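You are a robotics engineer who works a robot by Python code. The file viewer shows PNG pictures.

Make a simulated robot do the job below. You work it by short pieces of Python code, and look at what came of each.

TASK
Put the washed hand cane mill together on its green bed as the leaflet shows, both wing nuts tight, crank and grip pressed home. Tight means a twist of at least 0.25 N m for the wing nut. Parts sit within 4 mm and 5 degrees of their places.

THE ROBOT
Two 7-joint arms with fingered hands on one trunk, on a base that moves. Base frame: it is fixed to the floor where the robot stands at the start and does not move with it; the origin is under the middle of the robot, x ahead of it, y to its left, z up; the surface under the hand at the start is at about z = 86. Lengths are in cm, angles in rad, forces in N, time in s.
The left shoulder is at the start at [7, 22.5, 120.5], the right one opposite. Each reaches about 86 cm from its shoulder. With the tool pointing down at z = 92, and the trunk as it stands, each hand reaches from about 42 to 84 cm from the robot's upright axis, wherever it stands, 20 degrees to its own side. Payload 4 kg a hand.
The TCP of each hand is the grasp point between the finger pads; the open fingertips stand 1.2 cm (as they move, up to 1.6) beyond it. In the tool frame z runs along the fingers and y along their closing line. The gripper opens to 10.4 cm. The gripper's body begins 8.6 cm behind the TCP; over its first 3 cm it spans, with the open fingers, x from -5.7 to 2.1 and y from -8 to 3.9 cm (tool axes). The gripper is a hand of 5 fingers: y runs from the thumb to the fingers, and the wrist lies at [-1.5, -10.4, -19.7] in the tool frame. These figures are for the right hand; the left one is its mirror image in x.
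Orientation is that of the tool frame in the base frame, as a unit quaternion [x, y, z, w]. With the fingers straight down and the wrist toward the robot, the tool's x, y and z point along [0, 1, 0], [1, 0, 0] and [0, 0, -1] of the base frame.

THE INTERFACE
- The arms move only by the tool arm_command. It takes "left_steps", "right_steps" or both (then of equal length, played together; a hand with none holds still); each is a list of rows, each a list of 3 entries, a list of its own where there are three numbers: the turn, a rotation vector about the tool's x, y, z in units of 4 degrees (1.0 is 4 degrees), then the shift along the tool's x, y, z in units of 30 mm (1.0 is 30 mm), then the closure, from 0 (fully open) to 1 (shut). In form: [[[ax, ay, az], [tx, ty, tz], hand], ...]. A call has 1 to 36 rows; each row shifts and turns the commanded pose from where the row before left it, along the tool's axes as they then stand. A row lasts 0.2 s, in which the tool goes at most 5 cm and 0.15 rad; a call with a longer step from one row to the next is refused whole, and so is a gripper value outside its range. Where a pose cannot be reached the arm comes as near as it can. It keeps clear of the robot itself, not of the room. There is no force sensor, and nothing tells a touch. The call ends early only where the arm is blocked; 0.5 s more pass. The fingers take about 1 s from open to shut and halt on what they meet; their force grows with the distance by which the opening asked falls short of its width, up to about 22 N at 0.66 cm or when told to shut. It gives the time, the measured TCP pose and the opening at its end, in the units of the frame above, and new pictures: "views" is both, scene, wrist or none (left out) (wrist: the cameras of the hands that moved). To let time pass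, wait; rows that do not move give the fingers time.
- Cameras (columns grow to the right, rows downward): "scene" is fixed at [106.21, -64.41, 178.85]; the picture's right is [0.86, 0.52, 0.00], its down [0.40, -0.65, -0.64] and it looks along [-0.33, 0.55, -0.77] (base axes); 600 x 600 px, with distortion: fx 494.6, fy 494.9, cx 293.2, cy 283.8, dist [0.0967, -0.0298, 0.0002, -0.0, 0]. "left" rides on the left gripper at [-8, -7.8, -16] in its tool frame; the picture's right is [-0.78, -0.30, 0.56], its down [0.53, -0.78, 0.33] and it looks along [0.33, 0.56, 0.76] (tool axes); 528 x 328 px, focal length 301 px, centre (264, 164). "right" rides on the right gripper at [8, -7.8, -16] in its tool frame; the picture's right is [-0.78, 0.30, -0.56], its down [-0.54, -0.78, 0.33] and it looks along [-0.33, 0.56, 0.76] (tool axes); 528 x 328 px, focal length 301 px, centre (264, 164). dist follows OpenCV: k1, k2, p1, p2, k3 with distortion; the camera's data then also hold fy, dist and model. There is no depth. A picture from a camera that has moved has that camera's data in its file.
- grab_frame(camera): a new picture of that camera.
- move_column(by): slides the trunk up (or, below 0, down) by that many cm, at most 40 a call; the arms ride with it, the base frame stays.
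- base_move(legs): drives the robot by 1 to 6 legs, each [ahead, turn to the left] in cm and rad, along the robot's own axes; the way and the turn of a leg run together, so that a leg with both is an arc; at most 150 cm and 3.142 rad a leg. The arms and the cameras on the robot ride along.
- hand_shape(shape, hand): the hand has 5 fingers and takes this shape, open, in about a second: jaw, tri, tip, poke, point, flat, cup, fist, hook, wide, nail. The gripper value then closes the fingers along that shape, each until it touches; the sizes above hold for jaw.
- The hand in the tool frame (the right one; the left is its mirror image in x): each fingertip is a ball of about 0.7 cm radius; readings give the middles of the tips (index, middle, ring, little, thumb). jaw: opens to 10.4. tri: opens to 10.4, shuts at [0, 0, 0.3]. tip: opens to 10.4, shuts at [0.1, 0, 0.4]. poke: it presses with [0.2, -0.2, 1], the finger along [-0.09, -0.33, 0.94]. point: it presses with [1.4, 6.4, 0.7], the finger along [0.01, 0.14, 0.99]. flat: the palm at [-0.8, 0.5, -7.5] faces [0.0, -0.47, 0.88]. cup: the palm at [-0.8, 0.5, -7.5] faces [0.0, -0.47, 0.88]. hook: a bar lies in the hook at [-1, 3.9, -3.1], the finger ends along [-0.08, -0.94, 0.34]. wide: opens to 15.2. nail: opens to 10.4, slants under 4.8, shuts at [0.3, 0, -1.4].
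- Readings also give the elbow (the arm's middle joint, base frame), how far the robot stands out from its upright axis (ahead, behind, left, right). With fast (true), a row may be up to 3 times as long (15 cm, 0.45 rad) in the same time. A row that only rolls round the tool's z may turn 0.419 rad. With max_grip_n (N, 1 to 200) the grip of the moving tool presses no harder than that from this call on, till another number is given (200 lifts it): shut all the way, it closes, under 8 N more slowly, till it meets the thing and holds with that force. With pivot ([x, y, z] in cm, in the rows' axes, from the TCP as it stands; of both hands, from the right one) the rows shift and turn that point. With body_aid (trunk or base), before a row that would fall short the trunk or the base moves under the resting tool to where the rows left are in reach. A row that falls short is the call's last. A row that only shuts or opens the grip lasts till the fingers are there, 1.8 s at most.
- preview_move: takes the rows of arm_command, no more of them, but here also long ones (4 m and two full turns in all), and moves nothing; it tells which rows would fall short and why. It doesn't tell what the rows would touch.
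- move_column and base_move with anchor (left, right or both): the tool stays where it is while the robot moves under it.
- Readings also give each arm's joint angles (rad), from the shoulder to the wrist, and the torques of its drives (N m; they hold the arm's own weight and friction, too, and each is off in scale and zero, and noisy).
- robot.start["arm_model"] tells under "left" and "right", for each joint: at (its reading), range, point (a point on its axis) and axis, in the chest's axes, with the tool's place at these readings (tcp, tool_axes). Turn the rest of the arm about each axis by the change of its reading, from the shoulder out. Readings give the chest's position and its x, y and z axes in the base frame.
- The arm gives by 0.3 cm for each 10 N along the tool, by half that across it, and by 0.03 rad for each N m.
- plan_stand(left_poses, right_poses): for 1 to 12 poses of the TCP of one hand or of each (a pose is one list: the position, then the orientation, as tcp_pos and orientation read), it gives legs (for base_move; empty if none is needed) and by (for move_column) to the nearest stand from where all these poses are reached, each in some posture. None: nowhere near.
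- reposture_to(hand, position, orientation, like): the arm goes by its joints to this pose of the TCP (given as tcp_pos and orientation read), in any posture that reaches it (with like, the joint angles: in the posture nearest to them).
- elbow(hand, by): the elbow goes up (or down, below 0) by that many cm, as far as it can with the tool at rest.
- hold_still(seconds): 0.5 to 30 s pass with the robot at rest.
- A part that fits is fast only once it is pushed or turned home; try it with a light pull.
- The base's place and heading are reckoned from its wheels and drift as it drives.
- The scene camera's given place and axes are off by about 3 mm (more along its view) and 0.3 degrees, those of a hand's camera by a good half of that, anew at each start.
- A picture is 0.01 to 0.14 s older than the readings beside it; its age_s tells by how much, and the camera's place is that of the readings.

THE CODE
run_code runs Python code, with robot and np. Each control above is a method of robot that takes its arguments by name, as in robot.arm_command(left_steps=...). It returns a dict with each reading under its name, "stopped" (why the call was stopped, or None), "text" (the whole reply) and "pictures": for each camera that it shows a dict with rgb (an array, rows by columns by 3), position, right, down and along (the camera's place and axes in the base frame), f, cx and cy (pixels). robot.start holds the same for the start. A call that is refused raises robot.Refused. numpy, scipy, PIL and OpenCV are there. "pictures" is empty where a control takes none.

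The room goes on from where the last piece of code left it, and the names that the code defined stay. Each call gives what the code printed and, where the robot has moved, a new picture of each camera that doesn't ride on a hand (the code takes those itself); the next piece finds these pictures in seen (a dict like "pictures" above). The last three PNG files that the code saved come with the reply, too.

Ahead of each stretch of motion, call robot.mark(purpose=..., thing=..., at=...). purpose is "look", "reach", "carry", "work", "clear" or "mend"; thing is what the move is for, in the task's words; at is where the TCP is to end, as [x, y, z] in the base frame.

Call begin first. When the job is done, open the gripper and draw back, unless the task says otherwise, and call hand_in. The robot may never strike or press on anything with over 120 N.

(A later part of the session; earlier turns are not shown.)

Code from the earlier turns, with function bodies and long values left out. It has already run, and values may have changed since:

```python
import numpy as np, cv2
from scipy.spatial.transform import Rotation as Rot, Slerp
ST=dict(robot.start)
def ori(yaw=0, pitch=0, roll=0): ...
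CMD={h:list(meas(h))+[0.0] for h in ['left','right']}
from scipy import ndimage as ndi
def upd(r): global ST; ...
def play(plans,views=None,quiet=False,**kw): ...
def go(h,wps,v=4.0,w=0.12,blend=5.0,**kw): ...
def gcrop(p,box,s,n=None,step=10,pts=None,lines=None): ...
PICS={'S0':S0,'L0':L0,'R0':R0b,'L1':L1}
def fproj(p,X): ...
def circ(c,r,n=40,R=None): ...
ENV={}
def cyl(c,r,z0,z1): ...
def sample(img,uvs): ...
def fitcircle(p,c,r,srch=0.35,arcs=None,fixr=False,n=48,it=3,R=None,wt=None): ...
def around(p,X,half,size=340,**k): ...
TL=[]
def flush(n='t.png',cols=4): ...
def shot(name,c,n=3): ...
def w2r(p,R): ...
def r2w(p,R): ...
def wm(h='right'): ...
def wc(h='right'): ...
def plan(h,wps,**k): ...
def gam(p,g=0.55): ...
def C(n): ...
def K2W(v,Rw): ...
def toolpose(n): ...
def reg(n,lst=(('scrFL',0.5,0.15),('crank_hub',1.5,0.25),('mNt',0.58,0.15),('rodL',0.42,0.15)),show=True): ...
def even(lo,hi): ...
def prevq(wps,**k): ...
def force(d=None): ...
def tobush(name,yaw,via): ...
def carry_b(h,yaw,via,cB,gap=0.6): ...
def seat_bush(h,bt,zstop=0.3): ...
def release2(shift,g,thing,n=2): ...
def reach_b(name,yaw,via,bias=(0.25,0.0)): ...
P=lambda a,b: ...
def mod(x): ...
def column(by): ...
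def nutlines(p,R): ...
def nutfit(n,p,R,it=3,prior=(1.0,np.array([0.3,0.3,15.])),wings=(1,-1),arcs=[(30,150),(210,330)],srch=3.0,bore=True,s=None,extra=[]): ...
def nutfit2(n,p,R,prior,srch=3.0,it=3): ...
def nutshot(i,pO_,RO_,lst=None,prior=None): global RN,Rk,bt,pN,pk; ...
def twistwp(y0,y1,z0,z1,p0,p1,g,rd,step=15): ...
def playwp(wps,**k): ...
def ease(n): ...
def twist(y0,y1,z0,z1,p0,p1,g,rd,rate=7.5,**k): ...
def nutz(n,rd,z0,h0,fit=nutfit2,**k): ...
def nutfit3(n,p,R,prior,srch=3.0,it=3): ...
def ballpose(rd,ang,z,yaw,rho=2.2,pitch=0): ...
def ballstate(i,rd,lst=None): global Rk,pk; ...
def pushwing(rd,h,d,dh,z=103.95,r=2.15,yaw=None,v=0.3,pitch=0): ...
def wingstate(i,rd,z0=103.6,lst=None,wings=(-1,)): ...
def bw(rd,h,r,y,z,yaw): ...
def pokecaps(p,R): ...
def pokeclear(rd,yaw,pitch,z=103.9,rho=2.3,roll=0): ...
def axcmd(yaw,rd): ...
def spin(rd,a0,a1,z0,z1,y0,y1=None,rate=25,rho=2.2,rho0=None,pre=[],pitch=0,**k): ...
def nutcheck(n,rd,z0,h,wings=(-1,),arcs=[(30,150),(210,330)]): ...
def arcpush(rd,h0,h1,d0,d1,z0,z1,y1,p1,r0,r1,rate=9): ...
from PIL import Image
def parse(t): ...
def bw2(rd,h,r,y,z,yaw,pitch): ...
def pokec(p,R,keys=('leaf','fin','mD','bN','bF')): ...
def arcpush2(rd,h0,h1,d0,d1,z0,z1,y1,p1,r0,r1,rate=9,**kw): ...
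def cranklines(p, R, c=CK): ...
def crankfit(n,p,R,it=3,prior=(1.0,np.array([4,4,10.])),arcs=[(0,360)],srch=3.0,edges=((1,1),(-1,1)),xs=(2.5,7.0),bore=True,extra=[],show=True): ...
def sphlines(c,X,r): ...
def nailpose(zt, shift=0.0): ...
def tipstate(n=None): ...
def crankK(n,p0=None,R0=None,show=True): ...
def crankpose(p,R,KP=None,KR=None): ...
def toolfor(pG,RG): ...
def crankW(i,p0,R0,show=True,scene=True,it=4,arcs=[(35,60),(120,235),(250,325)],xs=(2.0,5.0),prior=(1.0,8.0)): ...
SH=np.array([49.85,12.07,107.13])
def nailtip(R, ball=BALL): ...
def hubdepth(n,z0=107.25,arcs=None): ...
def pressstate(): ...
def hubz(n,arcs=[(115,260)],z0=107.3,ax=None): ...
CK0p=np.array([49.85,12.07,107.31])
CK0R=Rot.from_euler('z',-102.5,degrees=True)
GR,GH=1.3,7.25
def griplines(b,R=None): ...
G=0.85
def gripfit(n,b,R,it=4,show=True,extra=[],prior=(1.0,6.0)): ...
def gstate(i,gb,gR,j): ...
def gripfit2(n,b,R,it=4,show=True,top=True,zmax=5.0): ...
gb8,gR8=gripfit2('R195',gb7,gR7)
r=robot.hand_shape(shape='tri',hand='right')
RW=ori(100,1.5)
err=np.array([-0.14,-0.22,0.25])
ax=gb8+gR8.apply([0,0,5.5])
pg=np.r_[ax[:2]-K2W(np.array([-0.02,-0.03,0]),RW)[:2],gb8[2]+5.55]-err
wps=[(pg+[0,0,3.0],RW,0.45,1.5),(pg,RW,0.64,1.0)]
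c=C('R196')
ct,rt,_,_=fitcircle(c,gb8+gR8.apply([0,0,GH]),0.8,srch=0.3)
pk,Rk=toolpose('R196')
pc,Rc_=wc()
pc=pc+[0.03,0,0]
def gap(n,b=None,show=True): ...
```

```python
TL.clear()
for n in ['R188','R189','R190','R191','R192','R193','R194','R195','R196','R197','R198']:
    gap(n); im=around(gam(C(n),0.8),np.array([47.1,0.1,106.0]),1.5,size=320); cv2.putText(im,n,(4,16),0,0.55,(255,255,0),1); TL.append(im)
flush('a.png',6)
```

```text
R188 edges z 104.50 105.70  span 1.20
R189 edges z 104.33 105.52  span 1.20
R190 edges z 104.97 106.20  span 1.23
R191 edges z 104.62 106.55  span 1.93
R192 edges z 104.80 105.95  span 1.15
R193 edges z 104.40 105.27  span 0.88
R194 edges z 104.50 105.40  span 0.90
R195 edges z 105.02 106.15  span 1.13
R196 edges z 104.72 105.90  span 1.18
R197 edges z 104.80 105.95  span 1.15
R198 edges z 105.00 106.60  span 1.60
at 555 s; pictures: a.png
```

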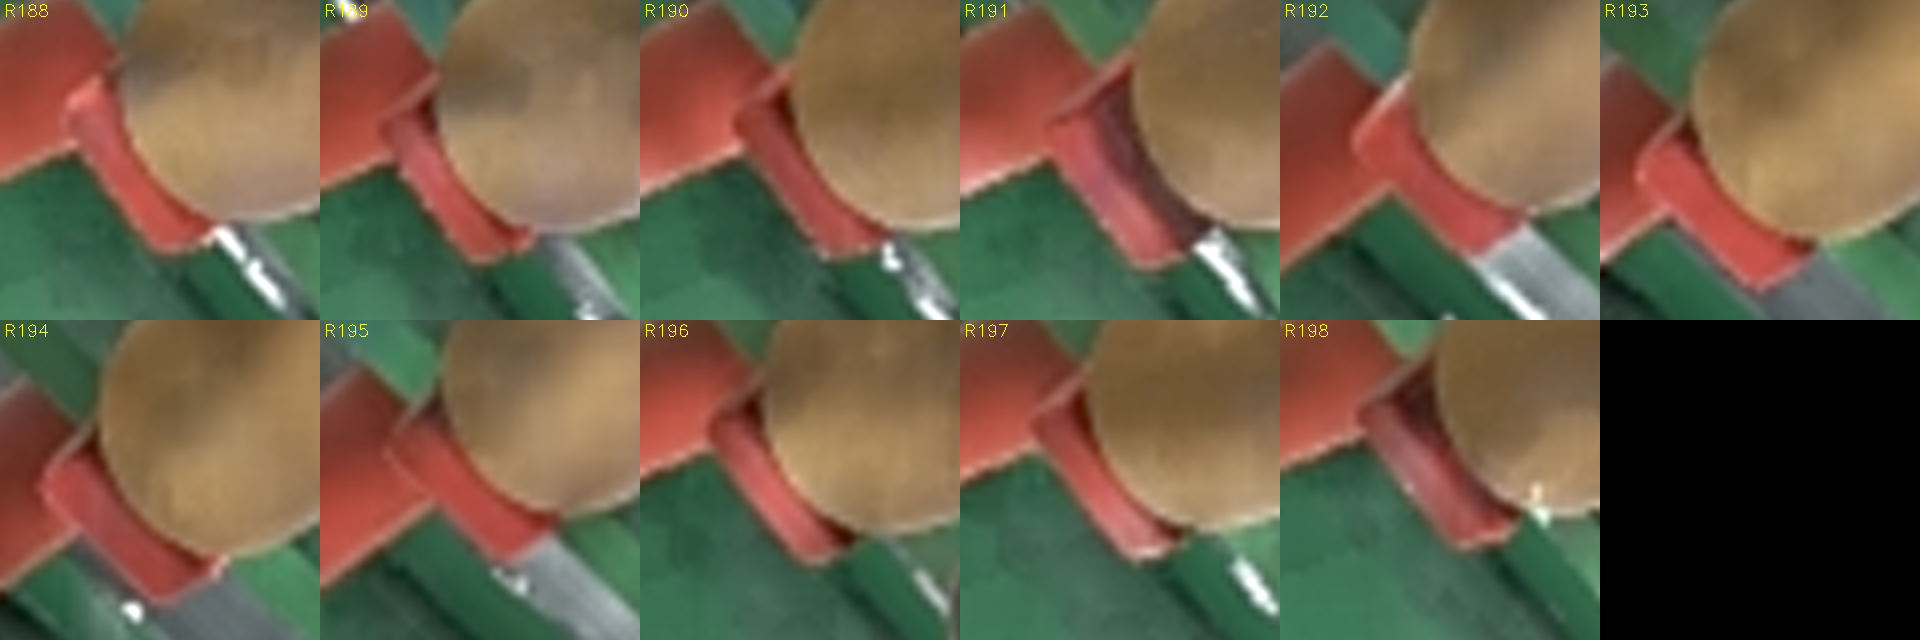

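```python
pc,Rc_=wc(); z0=pc[2]-0.6; idx=199
def probe(dz,n=2):
    global idx
    play({'right':[tuple(w2r(np.r_[pc[:2],z0+dz],Rc_))+(G,)]*n},quiet=True)
    f=force(); nm='R%d'%idx; shot(nm,'right',n=1); idx+=1
    print('dz %.2f tcp z %.2f err %.2f fz %.1f %.1f'%(dz,wm()[0][2],wm()[0][2]-wc()[0][2],f[0],f[1][2]),end=' '); gap(nm)
    im=around(gam(C(nm),0.8),np.array([47.1,0.1,106.0]),1.5,size=320); cv2.putText(im,nm,(4,16),0,0.55,(255,255,0),1); TL.append(im); return f
TL.clear()
robot.mark(purpose='work',thing='wooden grip',at=[float(pc[0]),float(pc[1]),float(z0)])
for dz in (0.15,-0.2,-0.9): probe(dz)
flush('a.png',6)
```

```text
dz 0.15 tcp z 112.10 err 0.23 fz 0.5 -1.9 R199 edges z 104.72 105.95  span 1.23
dz -0.20 tcp z 111.95 err 0.43 fz -1.1 -4.5 R200 edges z 104.75 105.92  span 1.18
dz -0.90 tcp z 111.42 err 0.60 fz -5.5 -10.3 R201 edges z 104.95 106.12  span 1.17
at 558 s; pictures: scene, a.png
```

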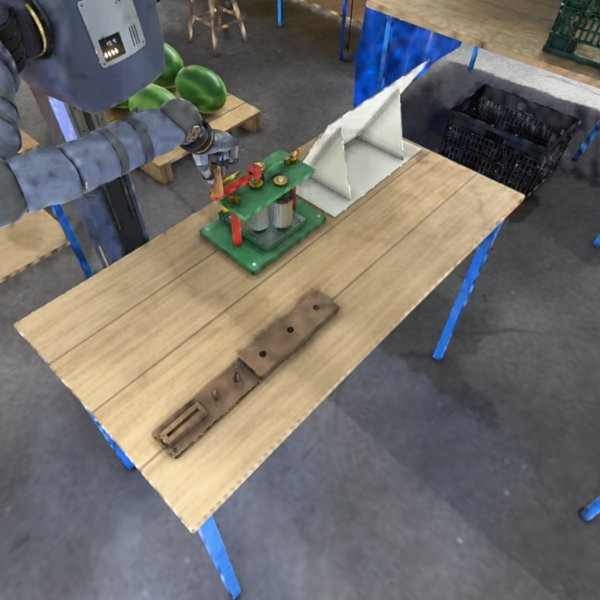

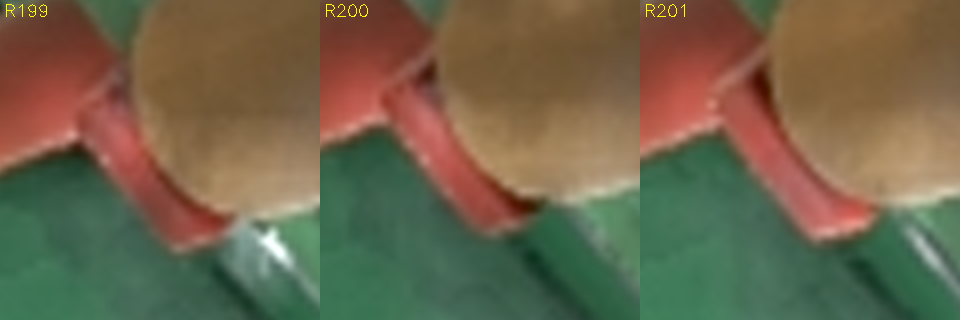

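```python
TL.clear()
for dz in (-0.4,-0.22,-0.07,0.08):
    f=probe(dz)
    if f[1][2]>3.5: break
flush('a.png',6)
```

```text
dz -0.40 tcp z 111.65 err 0.33 fz -0.8 -3.1 R202 edges z 104.80 105.97  span 1.17
dz -0.22 tcp z 111.70 err 0.20 fz 0.5 0.0 R203 edges z 105.10 106.22  span 1.12
dz -0.07 tcp z 111.78 err 0.13 fz 0.4 -0.7 R204 edges z 105.02 106.20  span 1.18
dz 0.08 tcp z 112.03 err 0.23 fz 0.5 0.7 R205 edges z 105.00 106.35  span 1.35
at 560 s; pictures: scene, a.png
```

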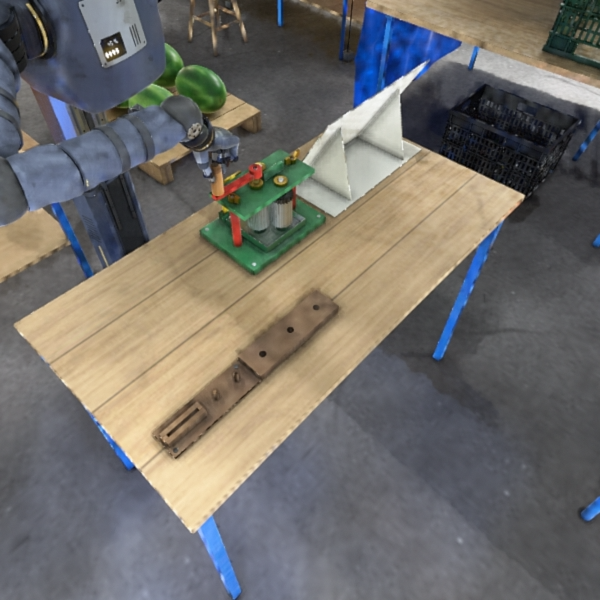

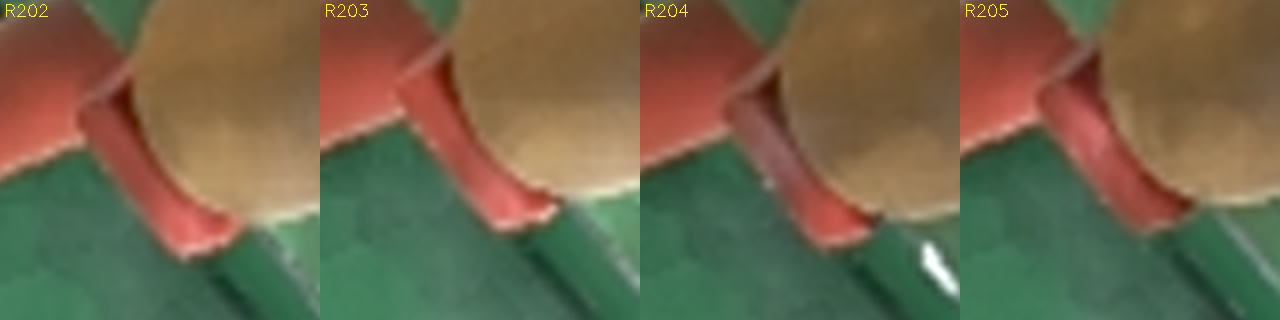

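```python
TL.clear()
for n in ['R103','R127','R128','R136']:
    c=C(n); cs,rs,_,_=fitcircle(c,SH,0.38,srch=0.2); print(n,cs.round(2),round(rs,3),'view angle',np.degrees(np.arctan2(np.linalg.norm((c['position']-cs)[:2]),(c['position']-cs)[2])).round(0))
    TL.append(around(gam(c,0.8),cs-[0,0,1.1],1.45,size=480))
for n in ['R103','R127','R128','R136']:
    c=C(n); cs,rs,_,_=fitcircle(c,SH,0.38,srch=0.2); d=c['position']-cs; a0=np.arctan2(d[1],d[0]); a=a0+np.linspace(-1.7,1.7,40)
    arc=lambda z,r: cs+np.c_[r*np.cos(a),r*np.sin(a),0*a-z]
    TL.append(around(gam(c,0.8),cs-[0,0,1.1],1.45,size=480,lines=[circ(cs,0.38),arc(1.8,0.5),arc(2.0,0.5)]))
flush('a.png',4)
print([ (n,round(float(np.degrees(np.arctan2(np.linalg.norm((C(n)['position']-SH)[:2]),(C(n)['position']-SH)[2])))),round(float((SH-C(n)['position'])@C(n)['along']))) for n,p in PICS.items() if p.get('cam')=='right' and n[1:].isdigit() and 54<int(n[1:])<173 and (SH-C(n)['position'])@C(n)['along']>5 and 10<fproj(C(n),SH)[0][0]<518 and 10<fproj(C(n),SH)[0][1]<318])
```

```text
R103 [ 49.81  12.07 107.13] 0.368 view angle 57.0
R127 [ 49.76  11.93 107.13] 0.363 view angle 42.0
R128 [ 49.8   12.17 107.13] 0.361 view angle 41.0
R136 [ 49.81  12.15 107.13] 0.376 view angle 34.0
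[('R55', 62, 21), ('R59', 30, 21), ('R60', 49, 14), ('R71', 38, 18), ('R72', 52, 14), ('R73', 35, 20), ('R77', 41, 19), ('R78', 55, 14), ('R79', 42, 18), ('R83', 66, 21), ('R84', 67, 20), ('R85', 67, 20), ('R86', 67, 20), ('R87', 67, 20), ('R88', 68, 20), ('R89', 66, 20), ('R90', 66, 20), ('R91', 66, 20), ('R92', 64, 19), ('R93', 69, 18), ('R101', 27, 26), ('R102', 30, 25), ('R103', 57, 14), ('R112', 49, 23), ('R113', 57, 21), ('R114', 61, 20), ('R115', 64, 19), ('R118', 21, 15), ('R119', 24, 13), ('R120', 25, 13), ('R126', 30, 21), ('R127', 41, 17), ('R128', 42, 17), ('R132', 51, 20), ('R133', 56, 20), ('R134', 58, 20), ('R135', 55, 21), ('R136', 34, 15), ('R137', 48, 25), ('R138', 48, 25), ('R139', 56, 23), ('R140', 55, 22), ('R141', 50, 20), ('R142', 50, 20), ('R143', 49, 20), ('R144', 50, 21), ('R145', 50, 20), ('R146', 49, 20), ('R151', 61, 21)]
at 560 s; pictures: a.png
```

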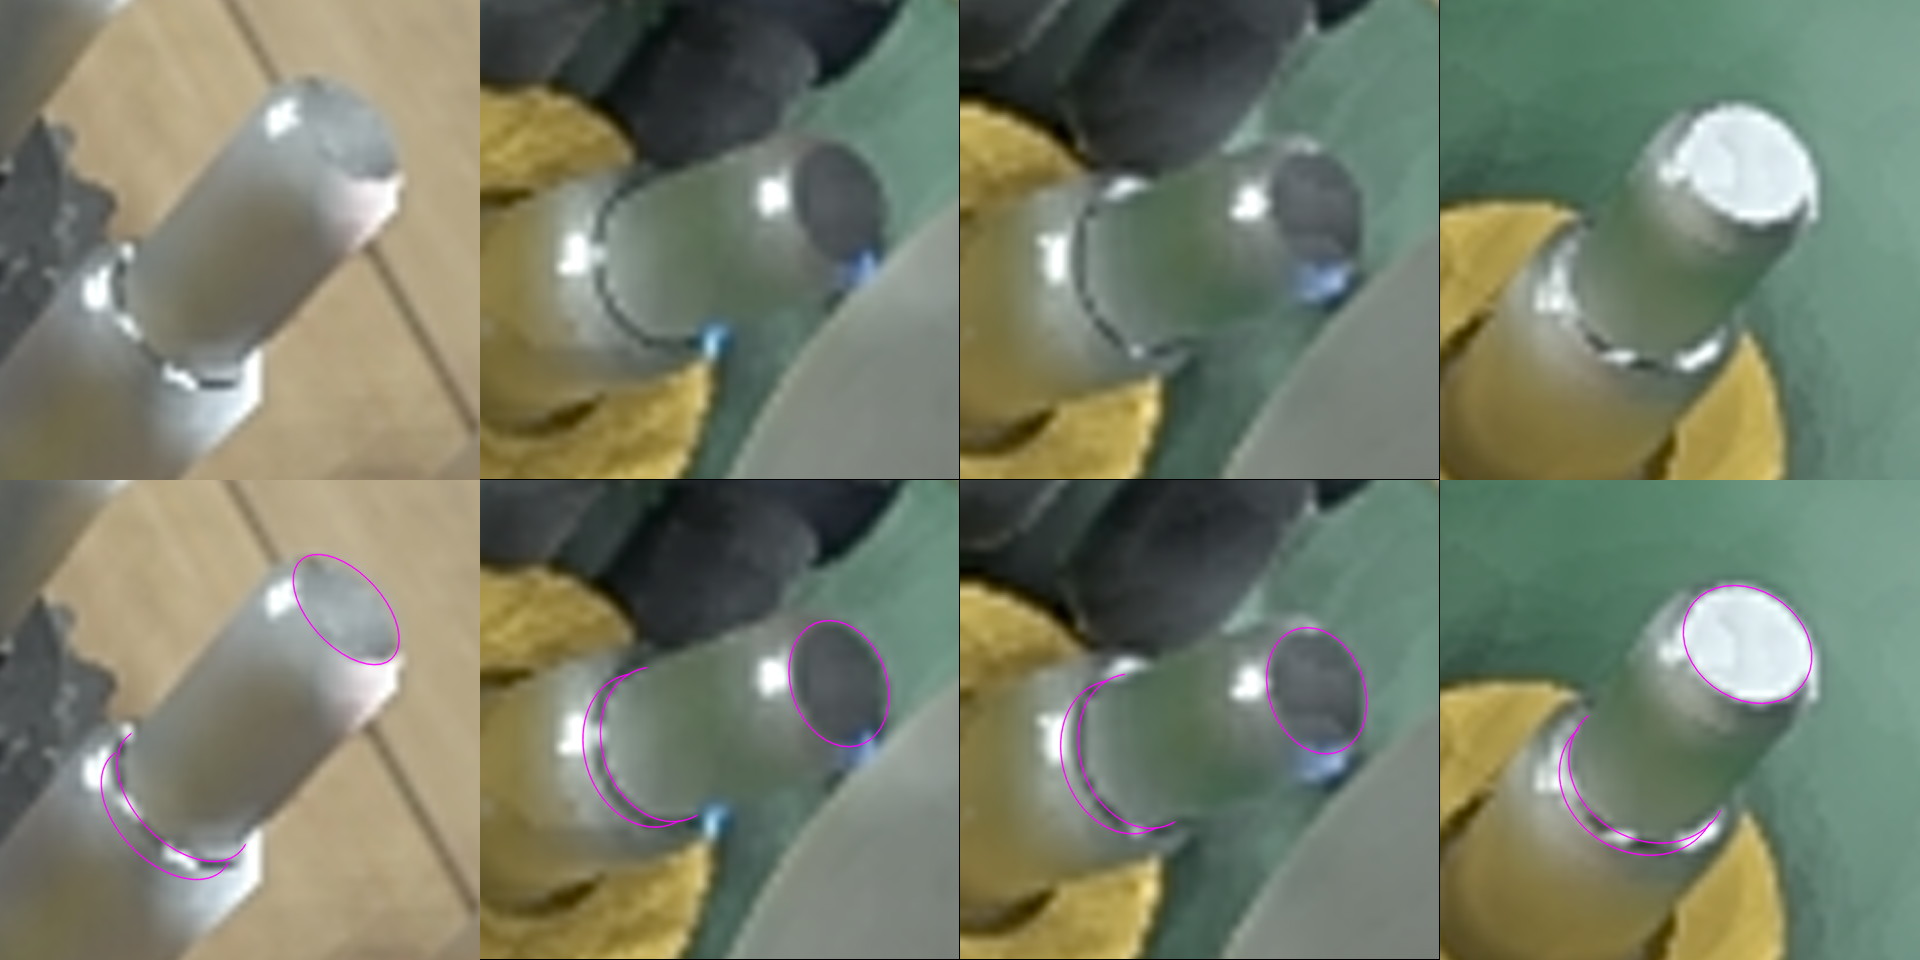

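```python
def gap2(n,b0,show=True):
    c=C(n); rgb=c['rgb'].astype(float); red=rgb[...,0]-rgb[...,1]
    cam=c['position']; d=cam-b0; a0=np.degrees(np.arctan2(d[1],d[0]))
    # grip's bottom arc on the plane z=106.4
    cb,rb,rms,E=fitcircle(c,np.r_[b0[:2],106.4],1.3,srch=0.45,arcs=[(a0-80,a0+80)],fixr=True,n=72,it=4)
    e=np.r_[cb[:2]-SH[:2],0]; e/=np.linalg.norm(e); s=np.array([-e[1],e[0],0]); out=[]
    for o in (-0.2,0,0.2,0.4):
        ts=np.linspace(0.55,2.4,186); X=cb+s*o+e*ts[:,None]; X[:,2]=106.4; uv=fproj(c,X)
        pr=ndi.map_coordinates(red,[uv[:,1],uv[:,0]],order=3); g=ndi.gaussian_filter1d(pr,3,order=1); j=int(np.argmin(g[60:]))+60; out.append(ts[j])
    t=np.median(out); X=cb+e*t; X[2]=106.4; v=X-cam; slope=-(v@e)/-v[2]
    # the arm's lower end edge lies E' out from the axis: depth below the grip's bottom = (t-E')/slope
    print(n,'arc',cb.round(2),'edge seen at %.2f'%t,'slope %.3f'%slope,' depth if E=1.0/1.1/1.2: ',[round((t-E_)/slope,2) for E_ in (1.0,1.1,1.2)])
    TL.append(around(gam(c,0.8),cb+e*0.8,1.5,size=384,lines=[circ(cb,1.3),np.array([X-s*0.9,X+s*0.9])]))
TL.clear()
for n in ['R188','R189','R191','R192','R193','R194','R195','R196','R198','R205']: gap2(n,np.array([47.35,1.1,106.4]))
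flush('a.png',5)
```

```text
R188 arc [ 47.22   1.03 106.4 ] edge seen at 1.74 slope 0.454  depth if E=1.0/1.1/1.2:  [np.float64(1.63), np.float64(1.41), np.float64(1.19)]
R189 arc [ 47.22   0.94 106.4 ] edge seen at 1.74 slope 0.462  depth if E=1.0/1.1/1.2:  [np.float64(1.6), np.float64(1.38), np.float64(1.17)]
R191 arc [ 47.61   1.34 106.4 ] edge seen at 2.05 slope 0.440  depth if E=1.0/1.1/1.2:  [np.float64(2.39), np.float64(2.16), np.float64(1.93)]
R192 arc [ 47.41   1.08 106.4 ] edge seen at 1.80 slope 0.513  depth if E=1.0/1.1/1.2:  [np.float64(1.56), np.float64(1.37), np.float64(1.17)]
R193 arc [ 47.18   0.7  106.4 ] edge seen at 1.81 slope 0.553  depth if E=1.0/1.1/1.2:  [np.float64(1.47), np.float64(1.29), np.float64(1.11)]
R194 arc [ 47.29   0.73 106.4 ] edge seen at 1.81 slope 0.567  depth if E=1.0/1.1/1.2:  [np.float64(1.44), np.float64(1.26), np.float64(1.09)]
R195 arc [ 47.28   1.24 106.4 ] edge seen at 1.81 slope 0.515  depth if E=1.0/1.1/1.2:  [np.float64(1.57), np.float64(1.38), np.float64(1.18)]
R196 arc [ 47.23   1.16 106.4 ] edge seen at 1.71 slope 0.422  depth if E=1.0/1.1/1.2:  [np.float64(1.69), np.float64(1.46), np.float64(1.22)]
R198 arc [ 47.34   1.45 106.4 ] edge seen at 1.91 slope 0.413  depth if E=1.0/1.1/1.2:  [np.float64(2.2), np.float64(1.96), np.float64(1.72)]
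R205 arc [ 47.32   1.32 106.4 ] edge seen at 1.78 slope 0.421  depth if E=1.0/1.1/1.2:  [np.float64(1.85), np.float64(1.61), np.float64(1.38)]
at 560 s; pictures: a.png
```

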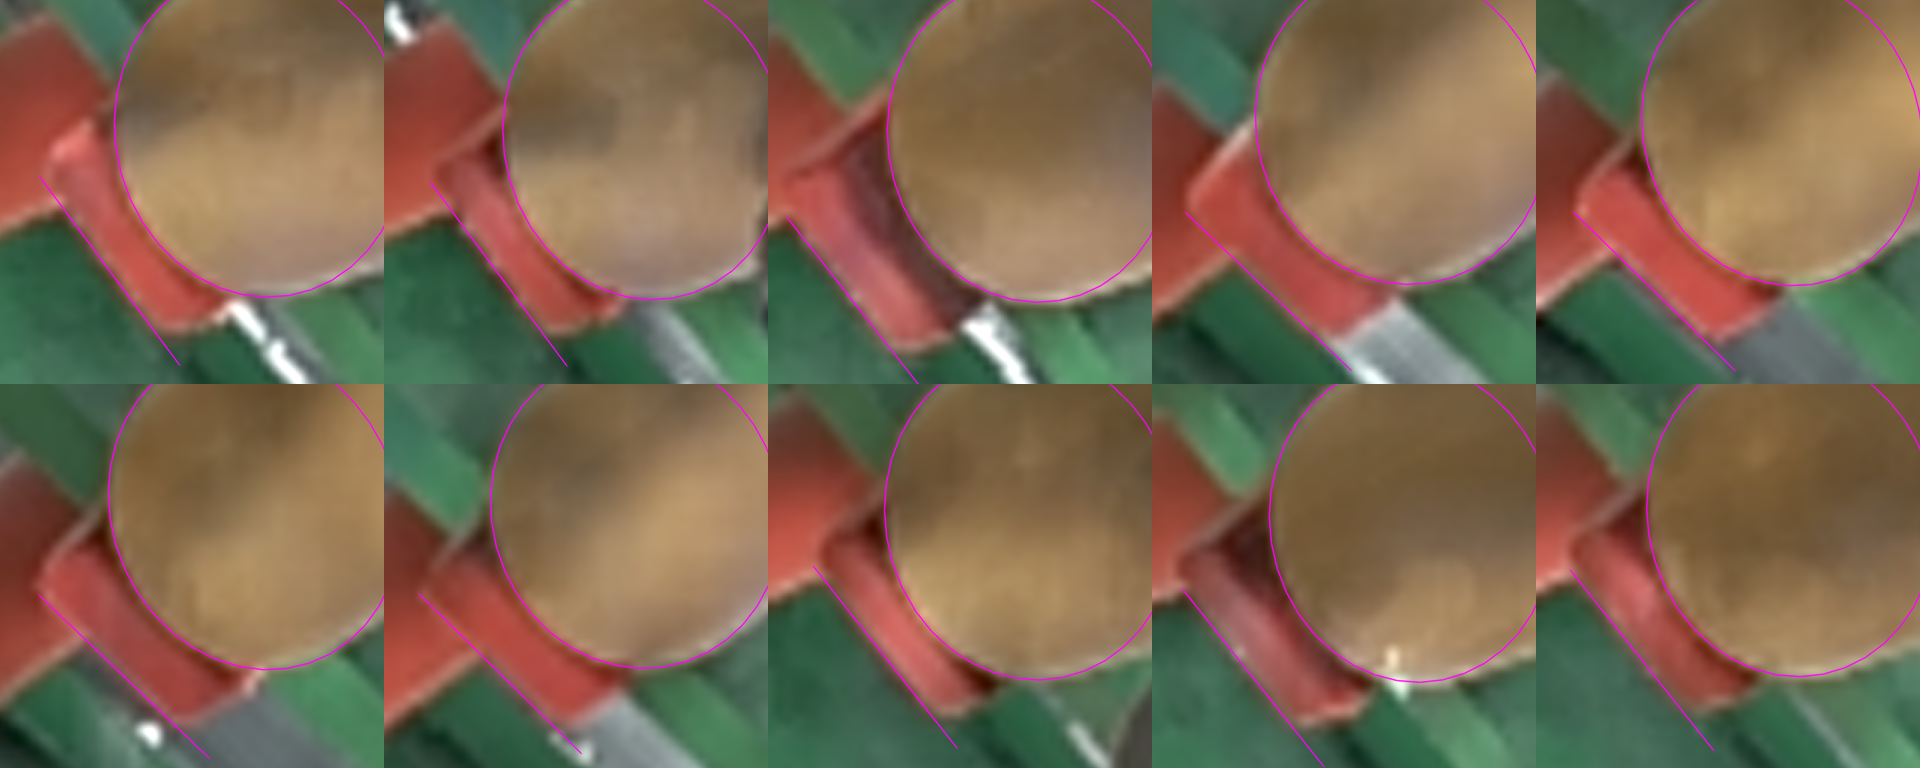

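```python
ENV['grip']=cyl([47.35,1.15],1.3,106.4,113.6)
HUBc=np.array([49.86,12.1,107.31]); RP=ori(100,16); fw=np.array([np.cos(np.radians(100)),np.sin(np.radians(100)),0]); err=np.array([-0.12,-0.27,0.27])
pPh=HUBc+fw*0.72+[0,0,0.75]-RP.apply([0.22,0.0,0.28])-err; print(pPh,pokec(pPh+err,RP,keys=('grip','fin','bF','bN','leaf')))
pc,Rc_=wc()
robot.mark(purpose='clear',thing='wooden grip',at=[float(x) for x in pc+[0,2,4]])
go('right',[(pc+[0.12,-0.03,-0.4],Rc_,G)],v=0.4); print(force()[:2]); pc,Rc_=wc()
wps=[(pc+[0,0,3.8],Rc_,0.62,1.6),(pc+[0.7,3.0,4.6],ori(100,8),0.62,2.0)]
w2=[(pPh+[-0.3,-1.5,5.5],RP,0.0),(pPh+[0,0,2.0],RP,0.0)]
print(prevq(wps+w2+[(pPh-[0,0,3.6],RP,0.0)]))
playwp([(pc,Rc_,0.74),(pc,Rc_,0.62),(pc+[0,0,0.1],Rc_,0.62)],quiet=True)
go('right',wps,v=2.0,blend=1.0)
r=robot.hand_shape(shape='poke',hand='right'); upd(r); CMD['right'][2]=0.0
for p,R,g in plan('right',w2,v=2.5,blend=2):
    p,R=r2w(p,R); print(p.round(1),pokec(p,R,keys=('grip',)))
```

```text
[ 50.08503292  13.04125824 108.05915327] {'grip': (3.8, 'thenar'), 'fin': (3.4, 'tip'), 'bF': (5.5, 'tip'), 'bN': (5.4, 'tip'), 'leaf': (14.8, 'curl')}
t=560.8 right tcp [ 47.64   1.13 111.58] err [-0.07 -0.44  0.18] rot err [ 0.1 -0.   0.5] w 2.13
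(-1.1, array([ 1.1,  2.2, -3.6]))
ok
t=564.0 right tcp [ 48.51   4.24 116.3 ] err [ 0.11 -0.33  0.3 ] rot err [-0.1  0.1  0.5] w 3.92
[ 48.4   5.3 115.7] {'grip': (2.5, 'tip')}
[ 48.8   7.1 115.1] {'grip': (3.3, 'thumb')}
[ 49.3   9.1 114.4] {'grip': (3.8, 'thumb')}
[ 49.7  11.  113.5] {'grip': (4.3, 'thenar')}
[ 49.9  12.2 112. ] {'grip': (4.3, 'thenar')}
[ 50.   12.8 110.7] {'grip': (4.3, 'thenar')}
[ 50.1  13.  110.1] {'grip': (4.5, 'thenar')}
at 566 s; pictures: scene
```

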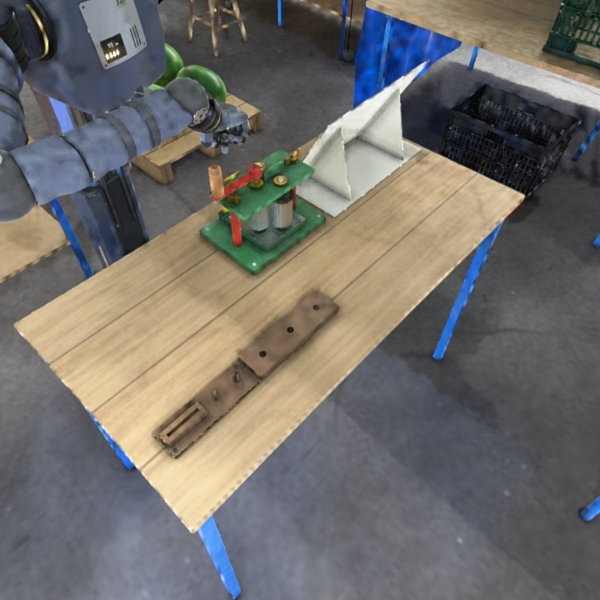

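```python
robot.mark(purpose='reach',thing='crank',at=[float(x) for x in pPh])
go('right',w2,v=2.5,blend=2)
shot('R206','right'); shot('S206','scene'); print(ST['right_fingertips'][0])
reg('R206',lst=(('scrNL',0.5,0.25),('mNt',0.58,0.2)),show=False); hubdepth('R206')
pk,Rk=toolpose('R206'); err=pk-wc()[0]; print('err',err.round(2)); TL.clear()
Image.fromarray(gcrop(gam(C('R206'),0.8),(0,0,528,328),3,step=50,lines=cranklines(CK0p,CK0R))).save('b.png')
```

```text
t=567.4 right tcp [ 50.3   12.83 110.26] err [ 0.06 -0.35  0.2 ] rot err [-0.1  0.   0.3] w 0.00
[0.24, 0.11, 0.28]
scrNL R206 [43.42 28.46 88.06] r 0.48 rms 0.008
mNt R206 [ 47.19  17.63 103.51] r 0.55 rms 0.007
  big L0 gear3_old [-2.  -0.2]
  big R45 mFt [-1.  -0.8]
  big R55 mDt [ 0.7 -0.9]
cost 195.0 n 697 {'scene': [-0.13, 0.06, 0.77, 0.18, -0.19, 0.14], 'left': [0.03, -0.08, -0.08, 0.14, -0.12, -0.03], 'right': [0.02, -0.21, -0.09, -0.06, -0.11, -0.35]} {'B': [-0.15, -0.08, -0.04], 'M': [-0.21, -0.04, -0.0], 'B2': [-0.18, 0.0, -0.11], 'C': [-0.12, -0.04, -0.18], 'M2': [-0.18, -0.03, -0.17]}
R206 hub [ 49.89  12.06 107.25] r 1.51 shaft [ 49.84  11.97 107.13] r 0.39 hub top over shaft top 0.25 (miss 0.01)
err [-0.25 -0.3   0.18]
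at 567 s; pictures: scene, b.png
```

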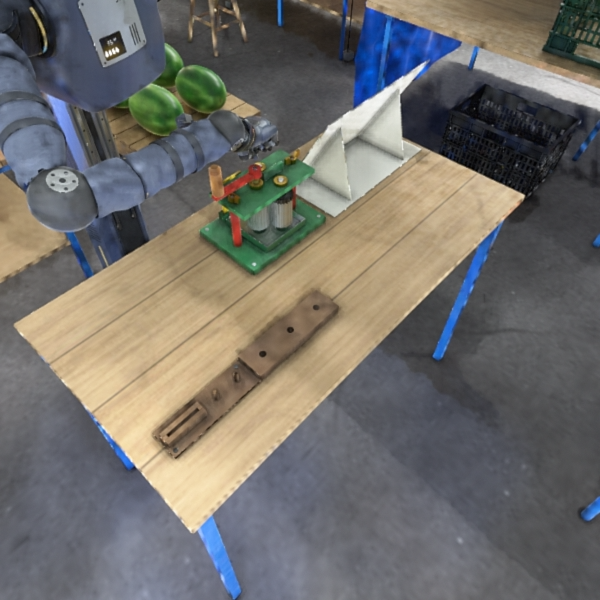

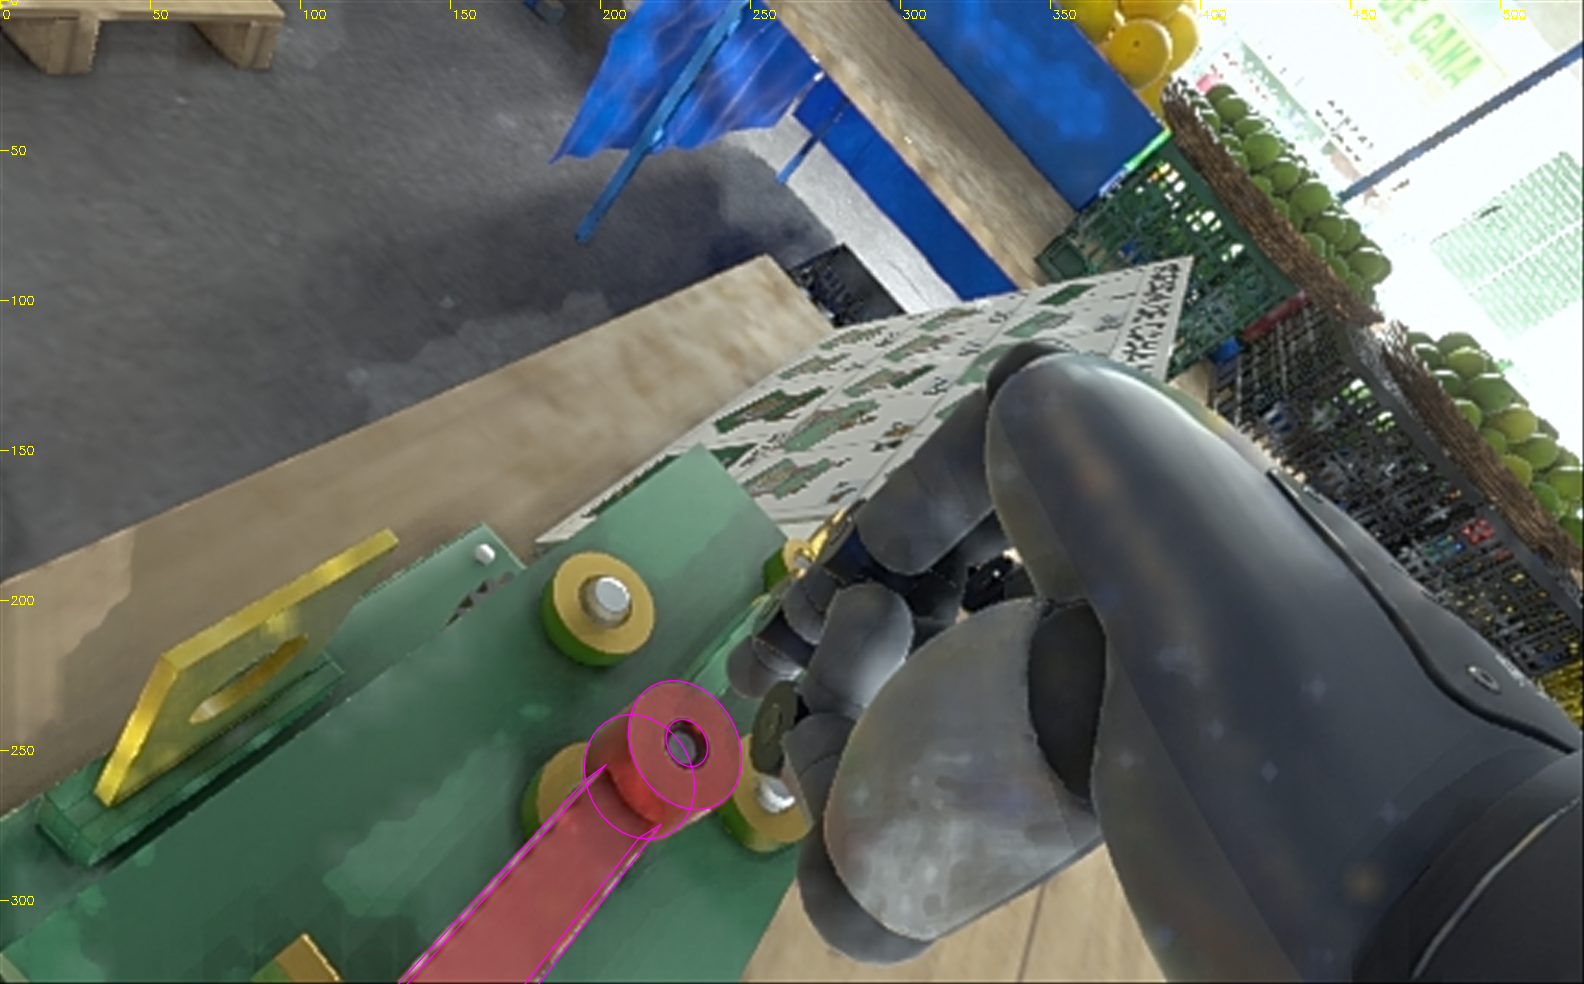

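```python
HUB=np.array([49.88,12.08,107.31]); err=np.array([-0.22,-0.3,0.22])
pP=HUB+fw*0.85+[0,0,0.75]-RP.apply([0.24,0.0,0.28])-err
robot.mark(purpose='work',thing='crank',at=[float(x) for x in pP-[0,0,0.2]])
go('right',[(pP+[0,0,0.4],RP,0.0,1.0),(pP-[0,0,2.3]+fw*0.35,RP,0.0,0.5)],v=1.0,blend=0.2,max_grip_n=200); f=pressstate(); print(ST['right_joint torques'])
shot('R207','right',n=2); TL.clear(); TL.append(around(gam(C('R207'),0.6),HUB,2.6,size=640,lines=[circ(HUB,1.5),circ(SH,0.38)])); flush('a.png')
```

```text
t=569.5 right tcp [ 50.16  13.62 107.97] err [-0.13 -0.04  2.16] rot err [ 1.  -0.4  0.1] w 0.00
  nail rel hub [-0.14  1.41 -0.63] tip [ 0.31 -0.32  0.22] F -36.9 [  0.5  -0.8 -36.3]
[3.22, 4.22, -6.27, -4.35, -2.25, -3.67, -0.47]
at 570 s; pictures: scene, a.png
```

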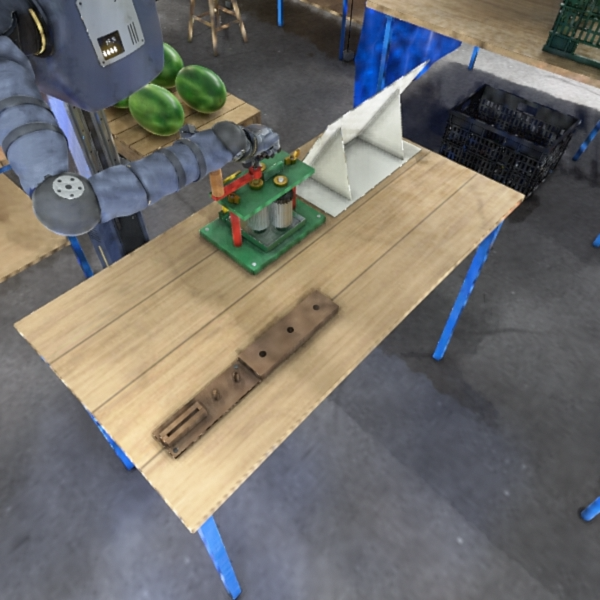

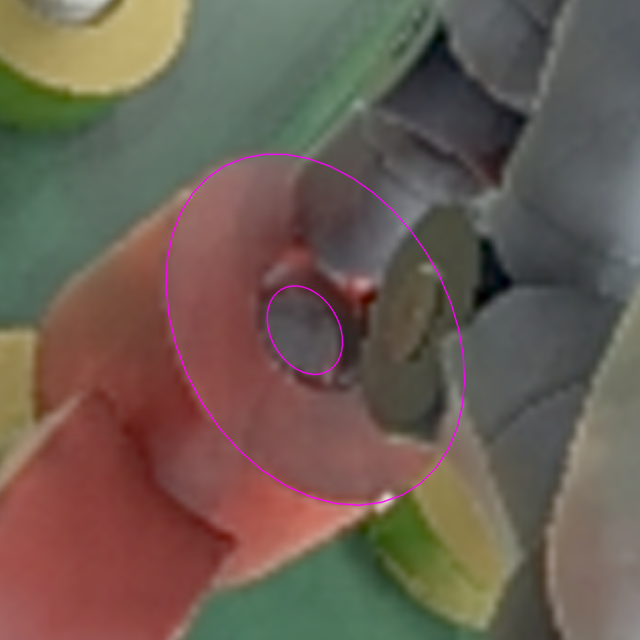

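```python
TL.clear()
for i,(dz,df) in enumerate([(3.0,0.15),(3.7,0.05)]):
    go('right',[(pP-[0,0,dz]+fw*df,RP,0.0)],v=0.4); f=pressstate(); print(ST['right_joint torques'])
    n='R%d'%(208+i); shot(n,'right',n=1); TL.append(around(gam(C(n),0.6),HUB,2.6,size=640,lines=[circ(HUB,1.5),circ(SH,0.38)]))
    T=ST['right_fingertips'][0]
    if abs(T[1])>0.8 or abs(T[0]-0.3)>0.4 or f>-35: break
flush('a.png')
```

```text
t=570.5 right tcp [ 50.18  13.39 107.96] err [-0.15 -0.08  2.85] rot err [ 1.4 -0.4  0.2] w 0.00
  nail rel hub [ 0.    1.4  -0.54] tip [ 0.15 -0.11  0.18] F -47.1 [  1.1   0.1 -47.3]
[-0.72, 6.2, -10.11, -6.13, -3.04, -4.79, -0.72]
t=571.4 right tcp [ 50.29  13.39 107.94] err [-0.05  0.02  3.53] rot err [ 2.  -0.6  0. ] w 0.00
  nail rel hub [ 0.11  1.53 -0.66] tip [ 0.14 -0.03  0.31] F -58.3 [  2.2   1.4 -59.7]
[-4.14, 6.84, -14.0, -9.38, -4.01, -6.04, -0.9]
at 571 s; pictures: scene, a.png
```

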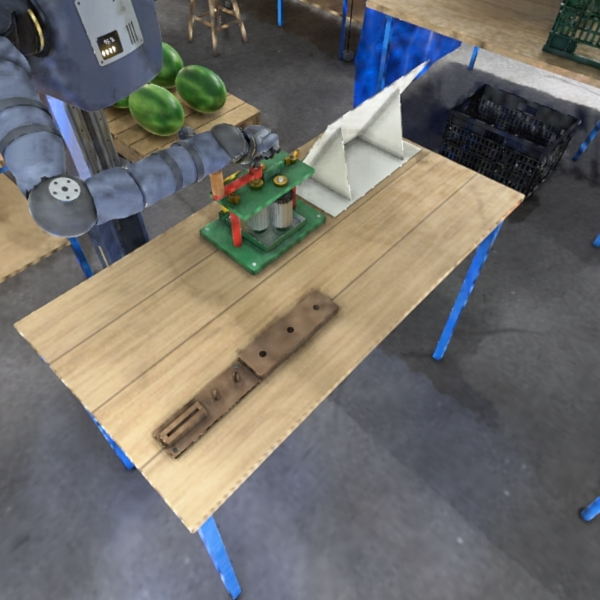

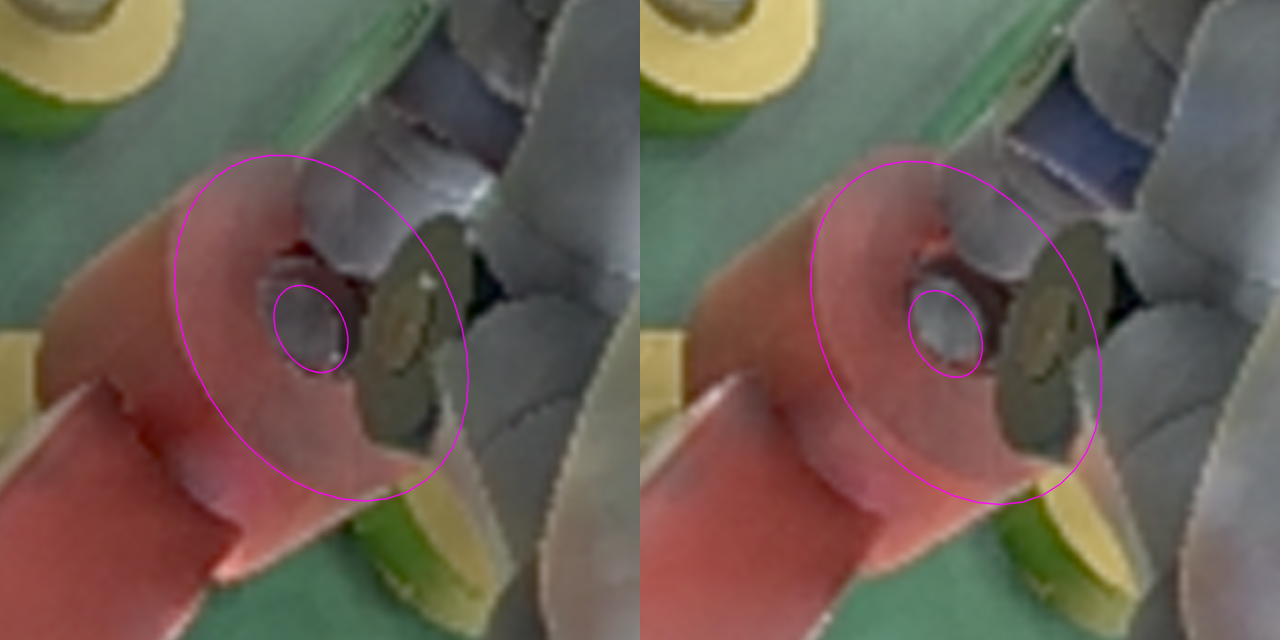

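```python
shot('S209','scene',n=2)
TOP=np.array([47.4,1.12,113.62]); RP2=ori(96,16); fw2=np.array([-0.1,0.995,0]); err=np.array([-0.13,-0.26,0.25])
pP2=TOP+[0,0,0.75]-RP2.apply([0.2,0.0,0.28])-err
robot.mark(purpose='clear',thing='crank',at=[float(x) for x in pP+[0,0,2]])
go('right',[(pP+[0,0,0.0],RP,0.0,1.1),(pP+[0,0,2.0],RP,0.0,1.5)],v=1.5,blend=0.3)
shot('R210','right',n=2); reg('R210',lst=(('scrNL',0.5,0.25),('mNt',0.58,0.2)),show=False); hubdepth('R210')
w=[(pP+[-0.2,-1.0,7.2],RP,0.0),(pP2+[0.5,2.5,2.8],RP2,0.0),(pP2+[0,0,1.8],RP2,0.0,1.2)]
print(prevq(w),min(pokec(*r2w(p,R),keys=('grip',))['grip'] for p,R,g in plan('right',w,v=2.5,blend=2)))
robot.mark(purpose='reach',thing='wooden grip',at=[float(x) for x in pP2])
go('right',w,v=2.5,blend=2)
shot('R211','right'); shot('S211','scene'); reg('R211',lst=(('scrNR',0.5,0.25),('scrNL',0.5,0.25),('mNt',0.58,0.2)),show=False)
gb9,gR9=gripfit2('R211',TOP-[0,0,GH],Rot.identity()); TL.clear(); gap2('R211',gb9); TL.clear()
for n in ('S206','S209','S211'): TL.append(gcrop(gam(C(n),0.7),(200,155,265,210),9.8,step=10))
flush('a.png',3); pk,Rk=toolpose('R211'); err=pk-wc()[0]; print('err',err.round(2),ST['right_fingertips'][0])
```

```text
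t=573.8 right tcp [ 50.26  13.06 110.33] err [-0.09 -0.26  0.22] rot err [-0.3 -0.1  0.6] w 0.00
scrNL R210 [43.36 28.24 88.07] r 0.47 rms 0.012
mNt R210 [ 47.14  17.4  103.53] r 0.54 rms 0.008
  big L0 gear3_old [-2.  -0.2]
  big R45 mFt [-1.  -0.8]
  big R55 mDt [ 0.7 -0.9]
cost 196.0 n 701 {'scene': [-0.14, 0.06, 0.78, 0.18, -0.19, 0.14], 'left': [0.03, -0.07, -0.07, 0.14, -0.12, -0.03], 'right': [0.02, -0.2, -0.08, -0.06, -0.1, -0.35]} {'B': [-0.14, -0.08, -0.05], 'M': [-0.21, -0.03, -0.0], 'B2': [-0.18, 0.0, -0.11], 'C': [-0.12, -0.04, -0.18], 'M2': [-0.18, -0.03, -0.17]}
R210 hub [ 49.87  12.05 107.25] r 1.51 shaft [ 49.82  11.94 107.13] r 0.40 hub top over shaft top 0.27 (miss 0.00)
ok (1.6, 'tip')
t=576.4 right tcp [ 47.85   1.14 116.33] err [-0.07 -0.31  0.14] rot err [-0.1 -0.1  0.5] w 0.00
scrNR R211 [38.32  4.87 88.02] r 0.48 rms 0.006
scrNL R211 [43.4  28.31 88.06] r 0.48 rms 0.012
mNt R211 [ 47.2   17.43 103.51] r 0.56 rms 0.011
  big L0 gear3_old [-2.  -0.2]
  big R45 mFt [-1.  -0.8]
  big R55 mDt [ 0.7 -0.9]
cost 196.7 n 707 {'scene': [-0.14, 0.07, 0.79, 0.18, -0.19, 0.14], 'left': [0.04, -0.07, -0.07, 0.14, -0.12, -0.03], 'right': [0.02, -0.2, -0.08, -0.06, -0.1, -0.35]} {'B': [-0.14, -0.08, -0.05], 'M': [-0.21, -0.03, -0.0], 'B2': [-0.18, 0.0, -0.11], 'C': [-0.12, -0.04, -0.18], 'M2': [-0.18, -0.03, -0.17]}
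pose [ 47.33   1.13 106.37] euler zyx [-0.36  0.15  0.3 ] sd [0.02 0.04 0.08 0.23 0.16 2.9 ] rms [0.2, 0.5, 0.6]
R211 arc [ 47.33   1.12 106.4 ] edge seen at 1.83 slope 0.519  depth if E=1.0/1.1/1.2:  [np.float64(1.6), np.float64(1.41), np.float64(1.21)]
err [-0.15 -0.32  0.16] [0.23, 0.12, 0.38]
at 576 s; pictures: scene, a.png
```

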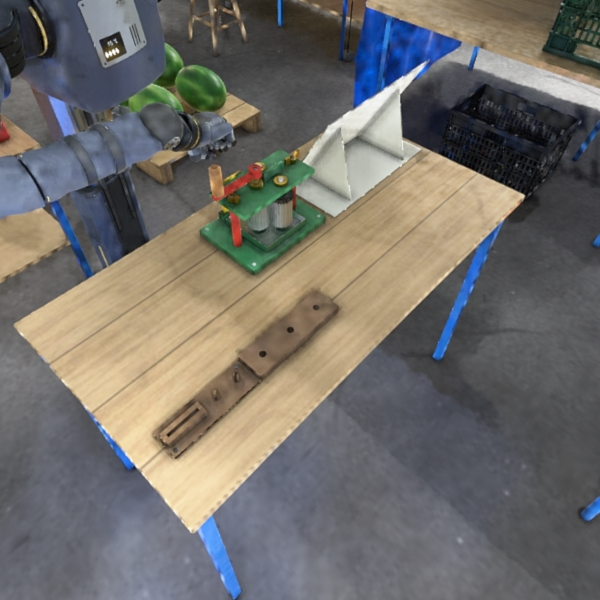

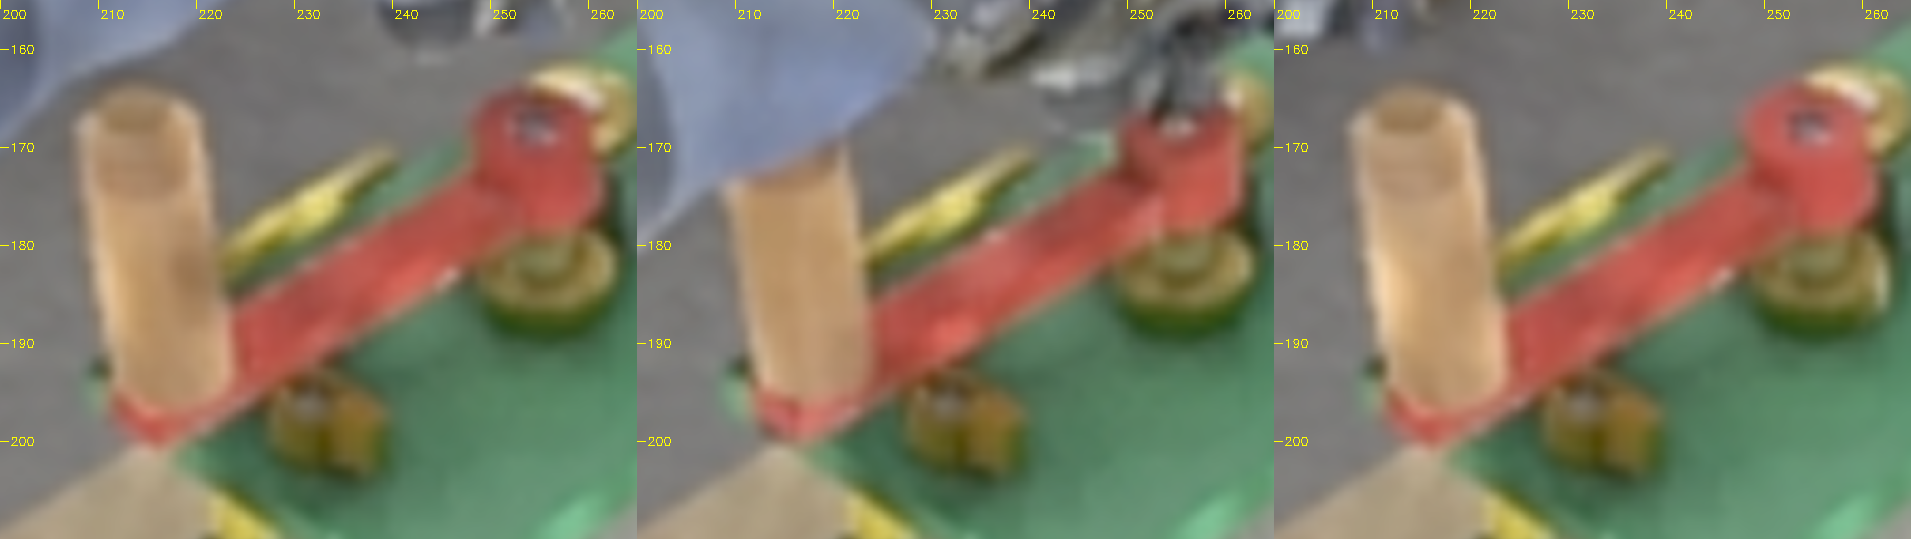

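```python
TOP=gb9+gR9.apply([0,0,GH]); HUB=TOP.copy(); RP=RP2; fw=fw2
pP=TOP+fw*0.0+[0,0,0.75]-RP.apply([0.22,0.05,0.33])-err
robot.mark(purpose='work',thing='wooden grip',at=[float(x) for x in pP-[0,0,0.5]])
go('right',[(pP+[0,0,0.4],RP,0.0,1.0),(pP-[0,0,1.2]+fw*0.08,RP,0.0,0.5),(pP-[0,0,2.2]-fw*0.05,RP,0.0,0.45)],v=1.0,blend=0.2,max_grip_n=200); f=pressstate()
shot('R212','right',n=1); TL.clear(); gap2('R212',gb9+[-0.1,-0.35,0]); TL.append(around(gam(C('R212'),0.7),TOP,3,size=384))
p,R=wm()[:2]; off=(p+R.apply(ST['right_fingertips'][0])-TOP)[:2]; print(off)
if f<-30 and np.linalg.norm(off+0.45*fw[:2])<0.6:
    go('right',[(pP-[0,0,3.05]-fw*0.25,RP,0.0)],v=0.4); f=pressstate()
    shot('R213','right',n=1); shot('S213','scene',n=1); gap2('R213',gb9+[-0.1,-0.5,0]); TL.append(around(gam(C('R213'),0.7),TOP,3,size=384)); TL.append(gcrop(gam(C('S213'),0.7),(200,155,265,210),5.9,step=10))
flush('a.png',5)
```

```text
t=578.2 right tcp [ 47.84   1.21 114.4 ] err [-0.09 -0.16  2.09] rot err [ 0.8 -0.4  0.5] w 0.00
  nail rel hub [ 0.06  0.02 -0.51] tip [ 0.28 -0.32  0.22] F -39.4 [  2.8   2.7 -41.9]
R212 arc [ 47.16   0.67 106.4 ] edge seen at 1.85 slope 0.563  depth if E=1.0/1.1/1.2:  [np.float64(1.51), np.float64(1.33), np.float64(1.15)]
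[ 0.05572236 -0.28394434]
t=579.3 right tcp [ 47.78   0.92 114.24] err [-0.17 -0.25  2.78] rot err [ 1.5 -0.6  0.4] w 0.00
  nail rel hub [ 0.11  0.07 -0.73] tip [ 0.14 -0.04  0.37] F -50.2 [  4.5   6.4 -56. ]
R213 arc [ 47.03   0.71 106.4 ] edge seen at 1.85 slope 0.590  depth if E=1.0/1.1/1.2:  [np.float64(1.45), np.float64(1.28), np.float64(1.11)]
at 579 s; pictures: scene, a.png
```

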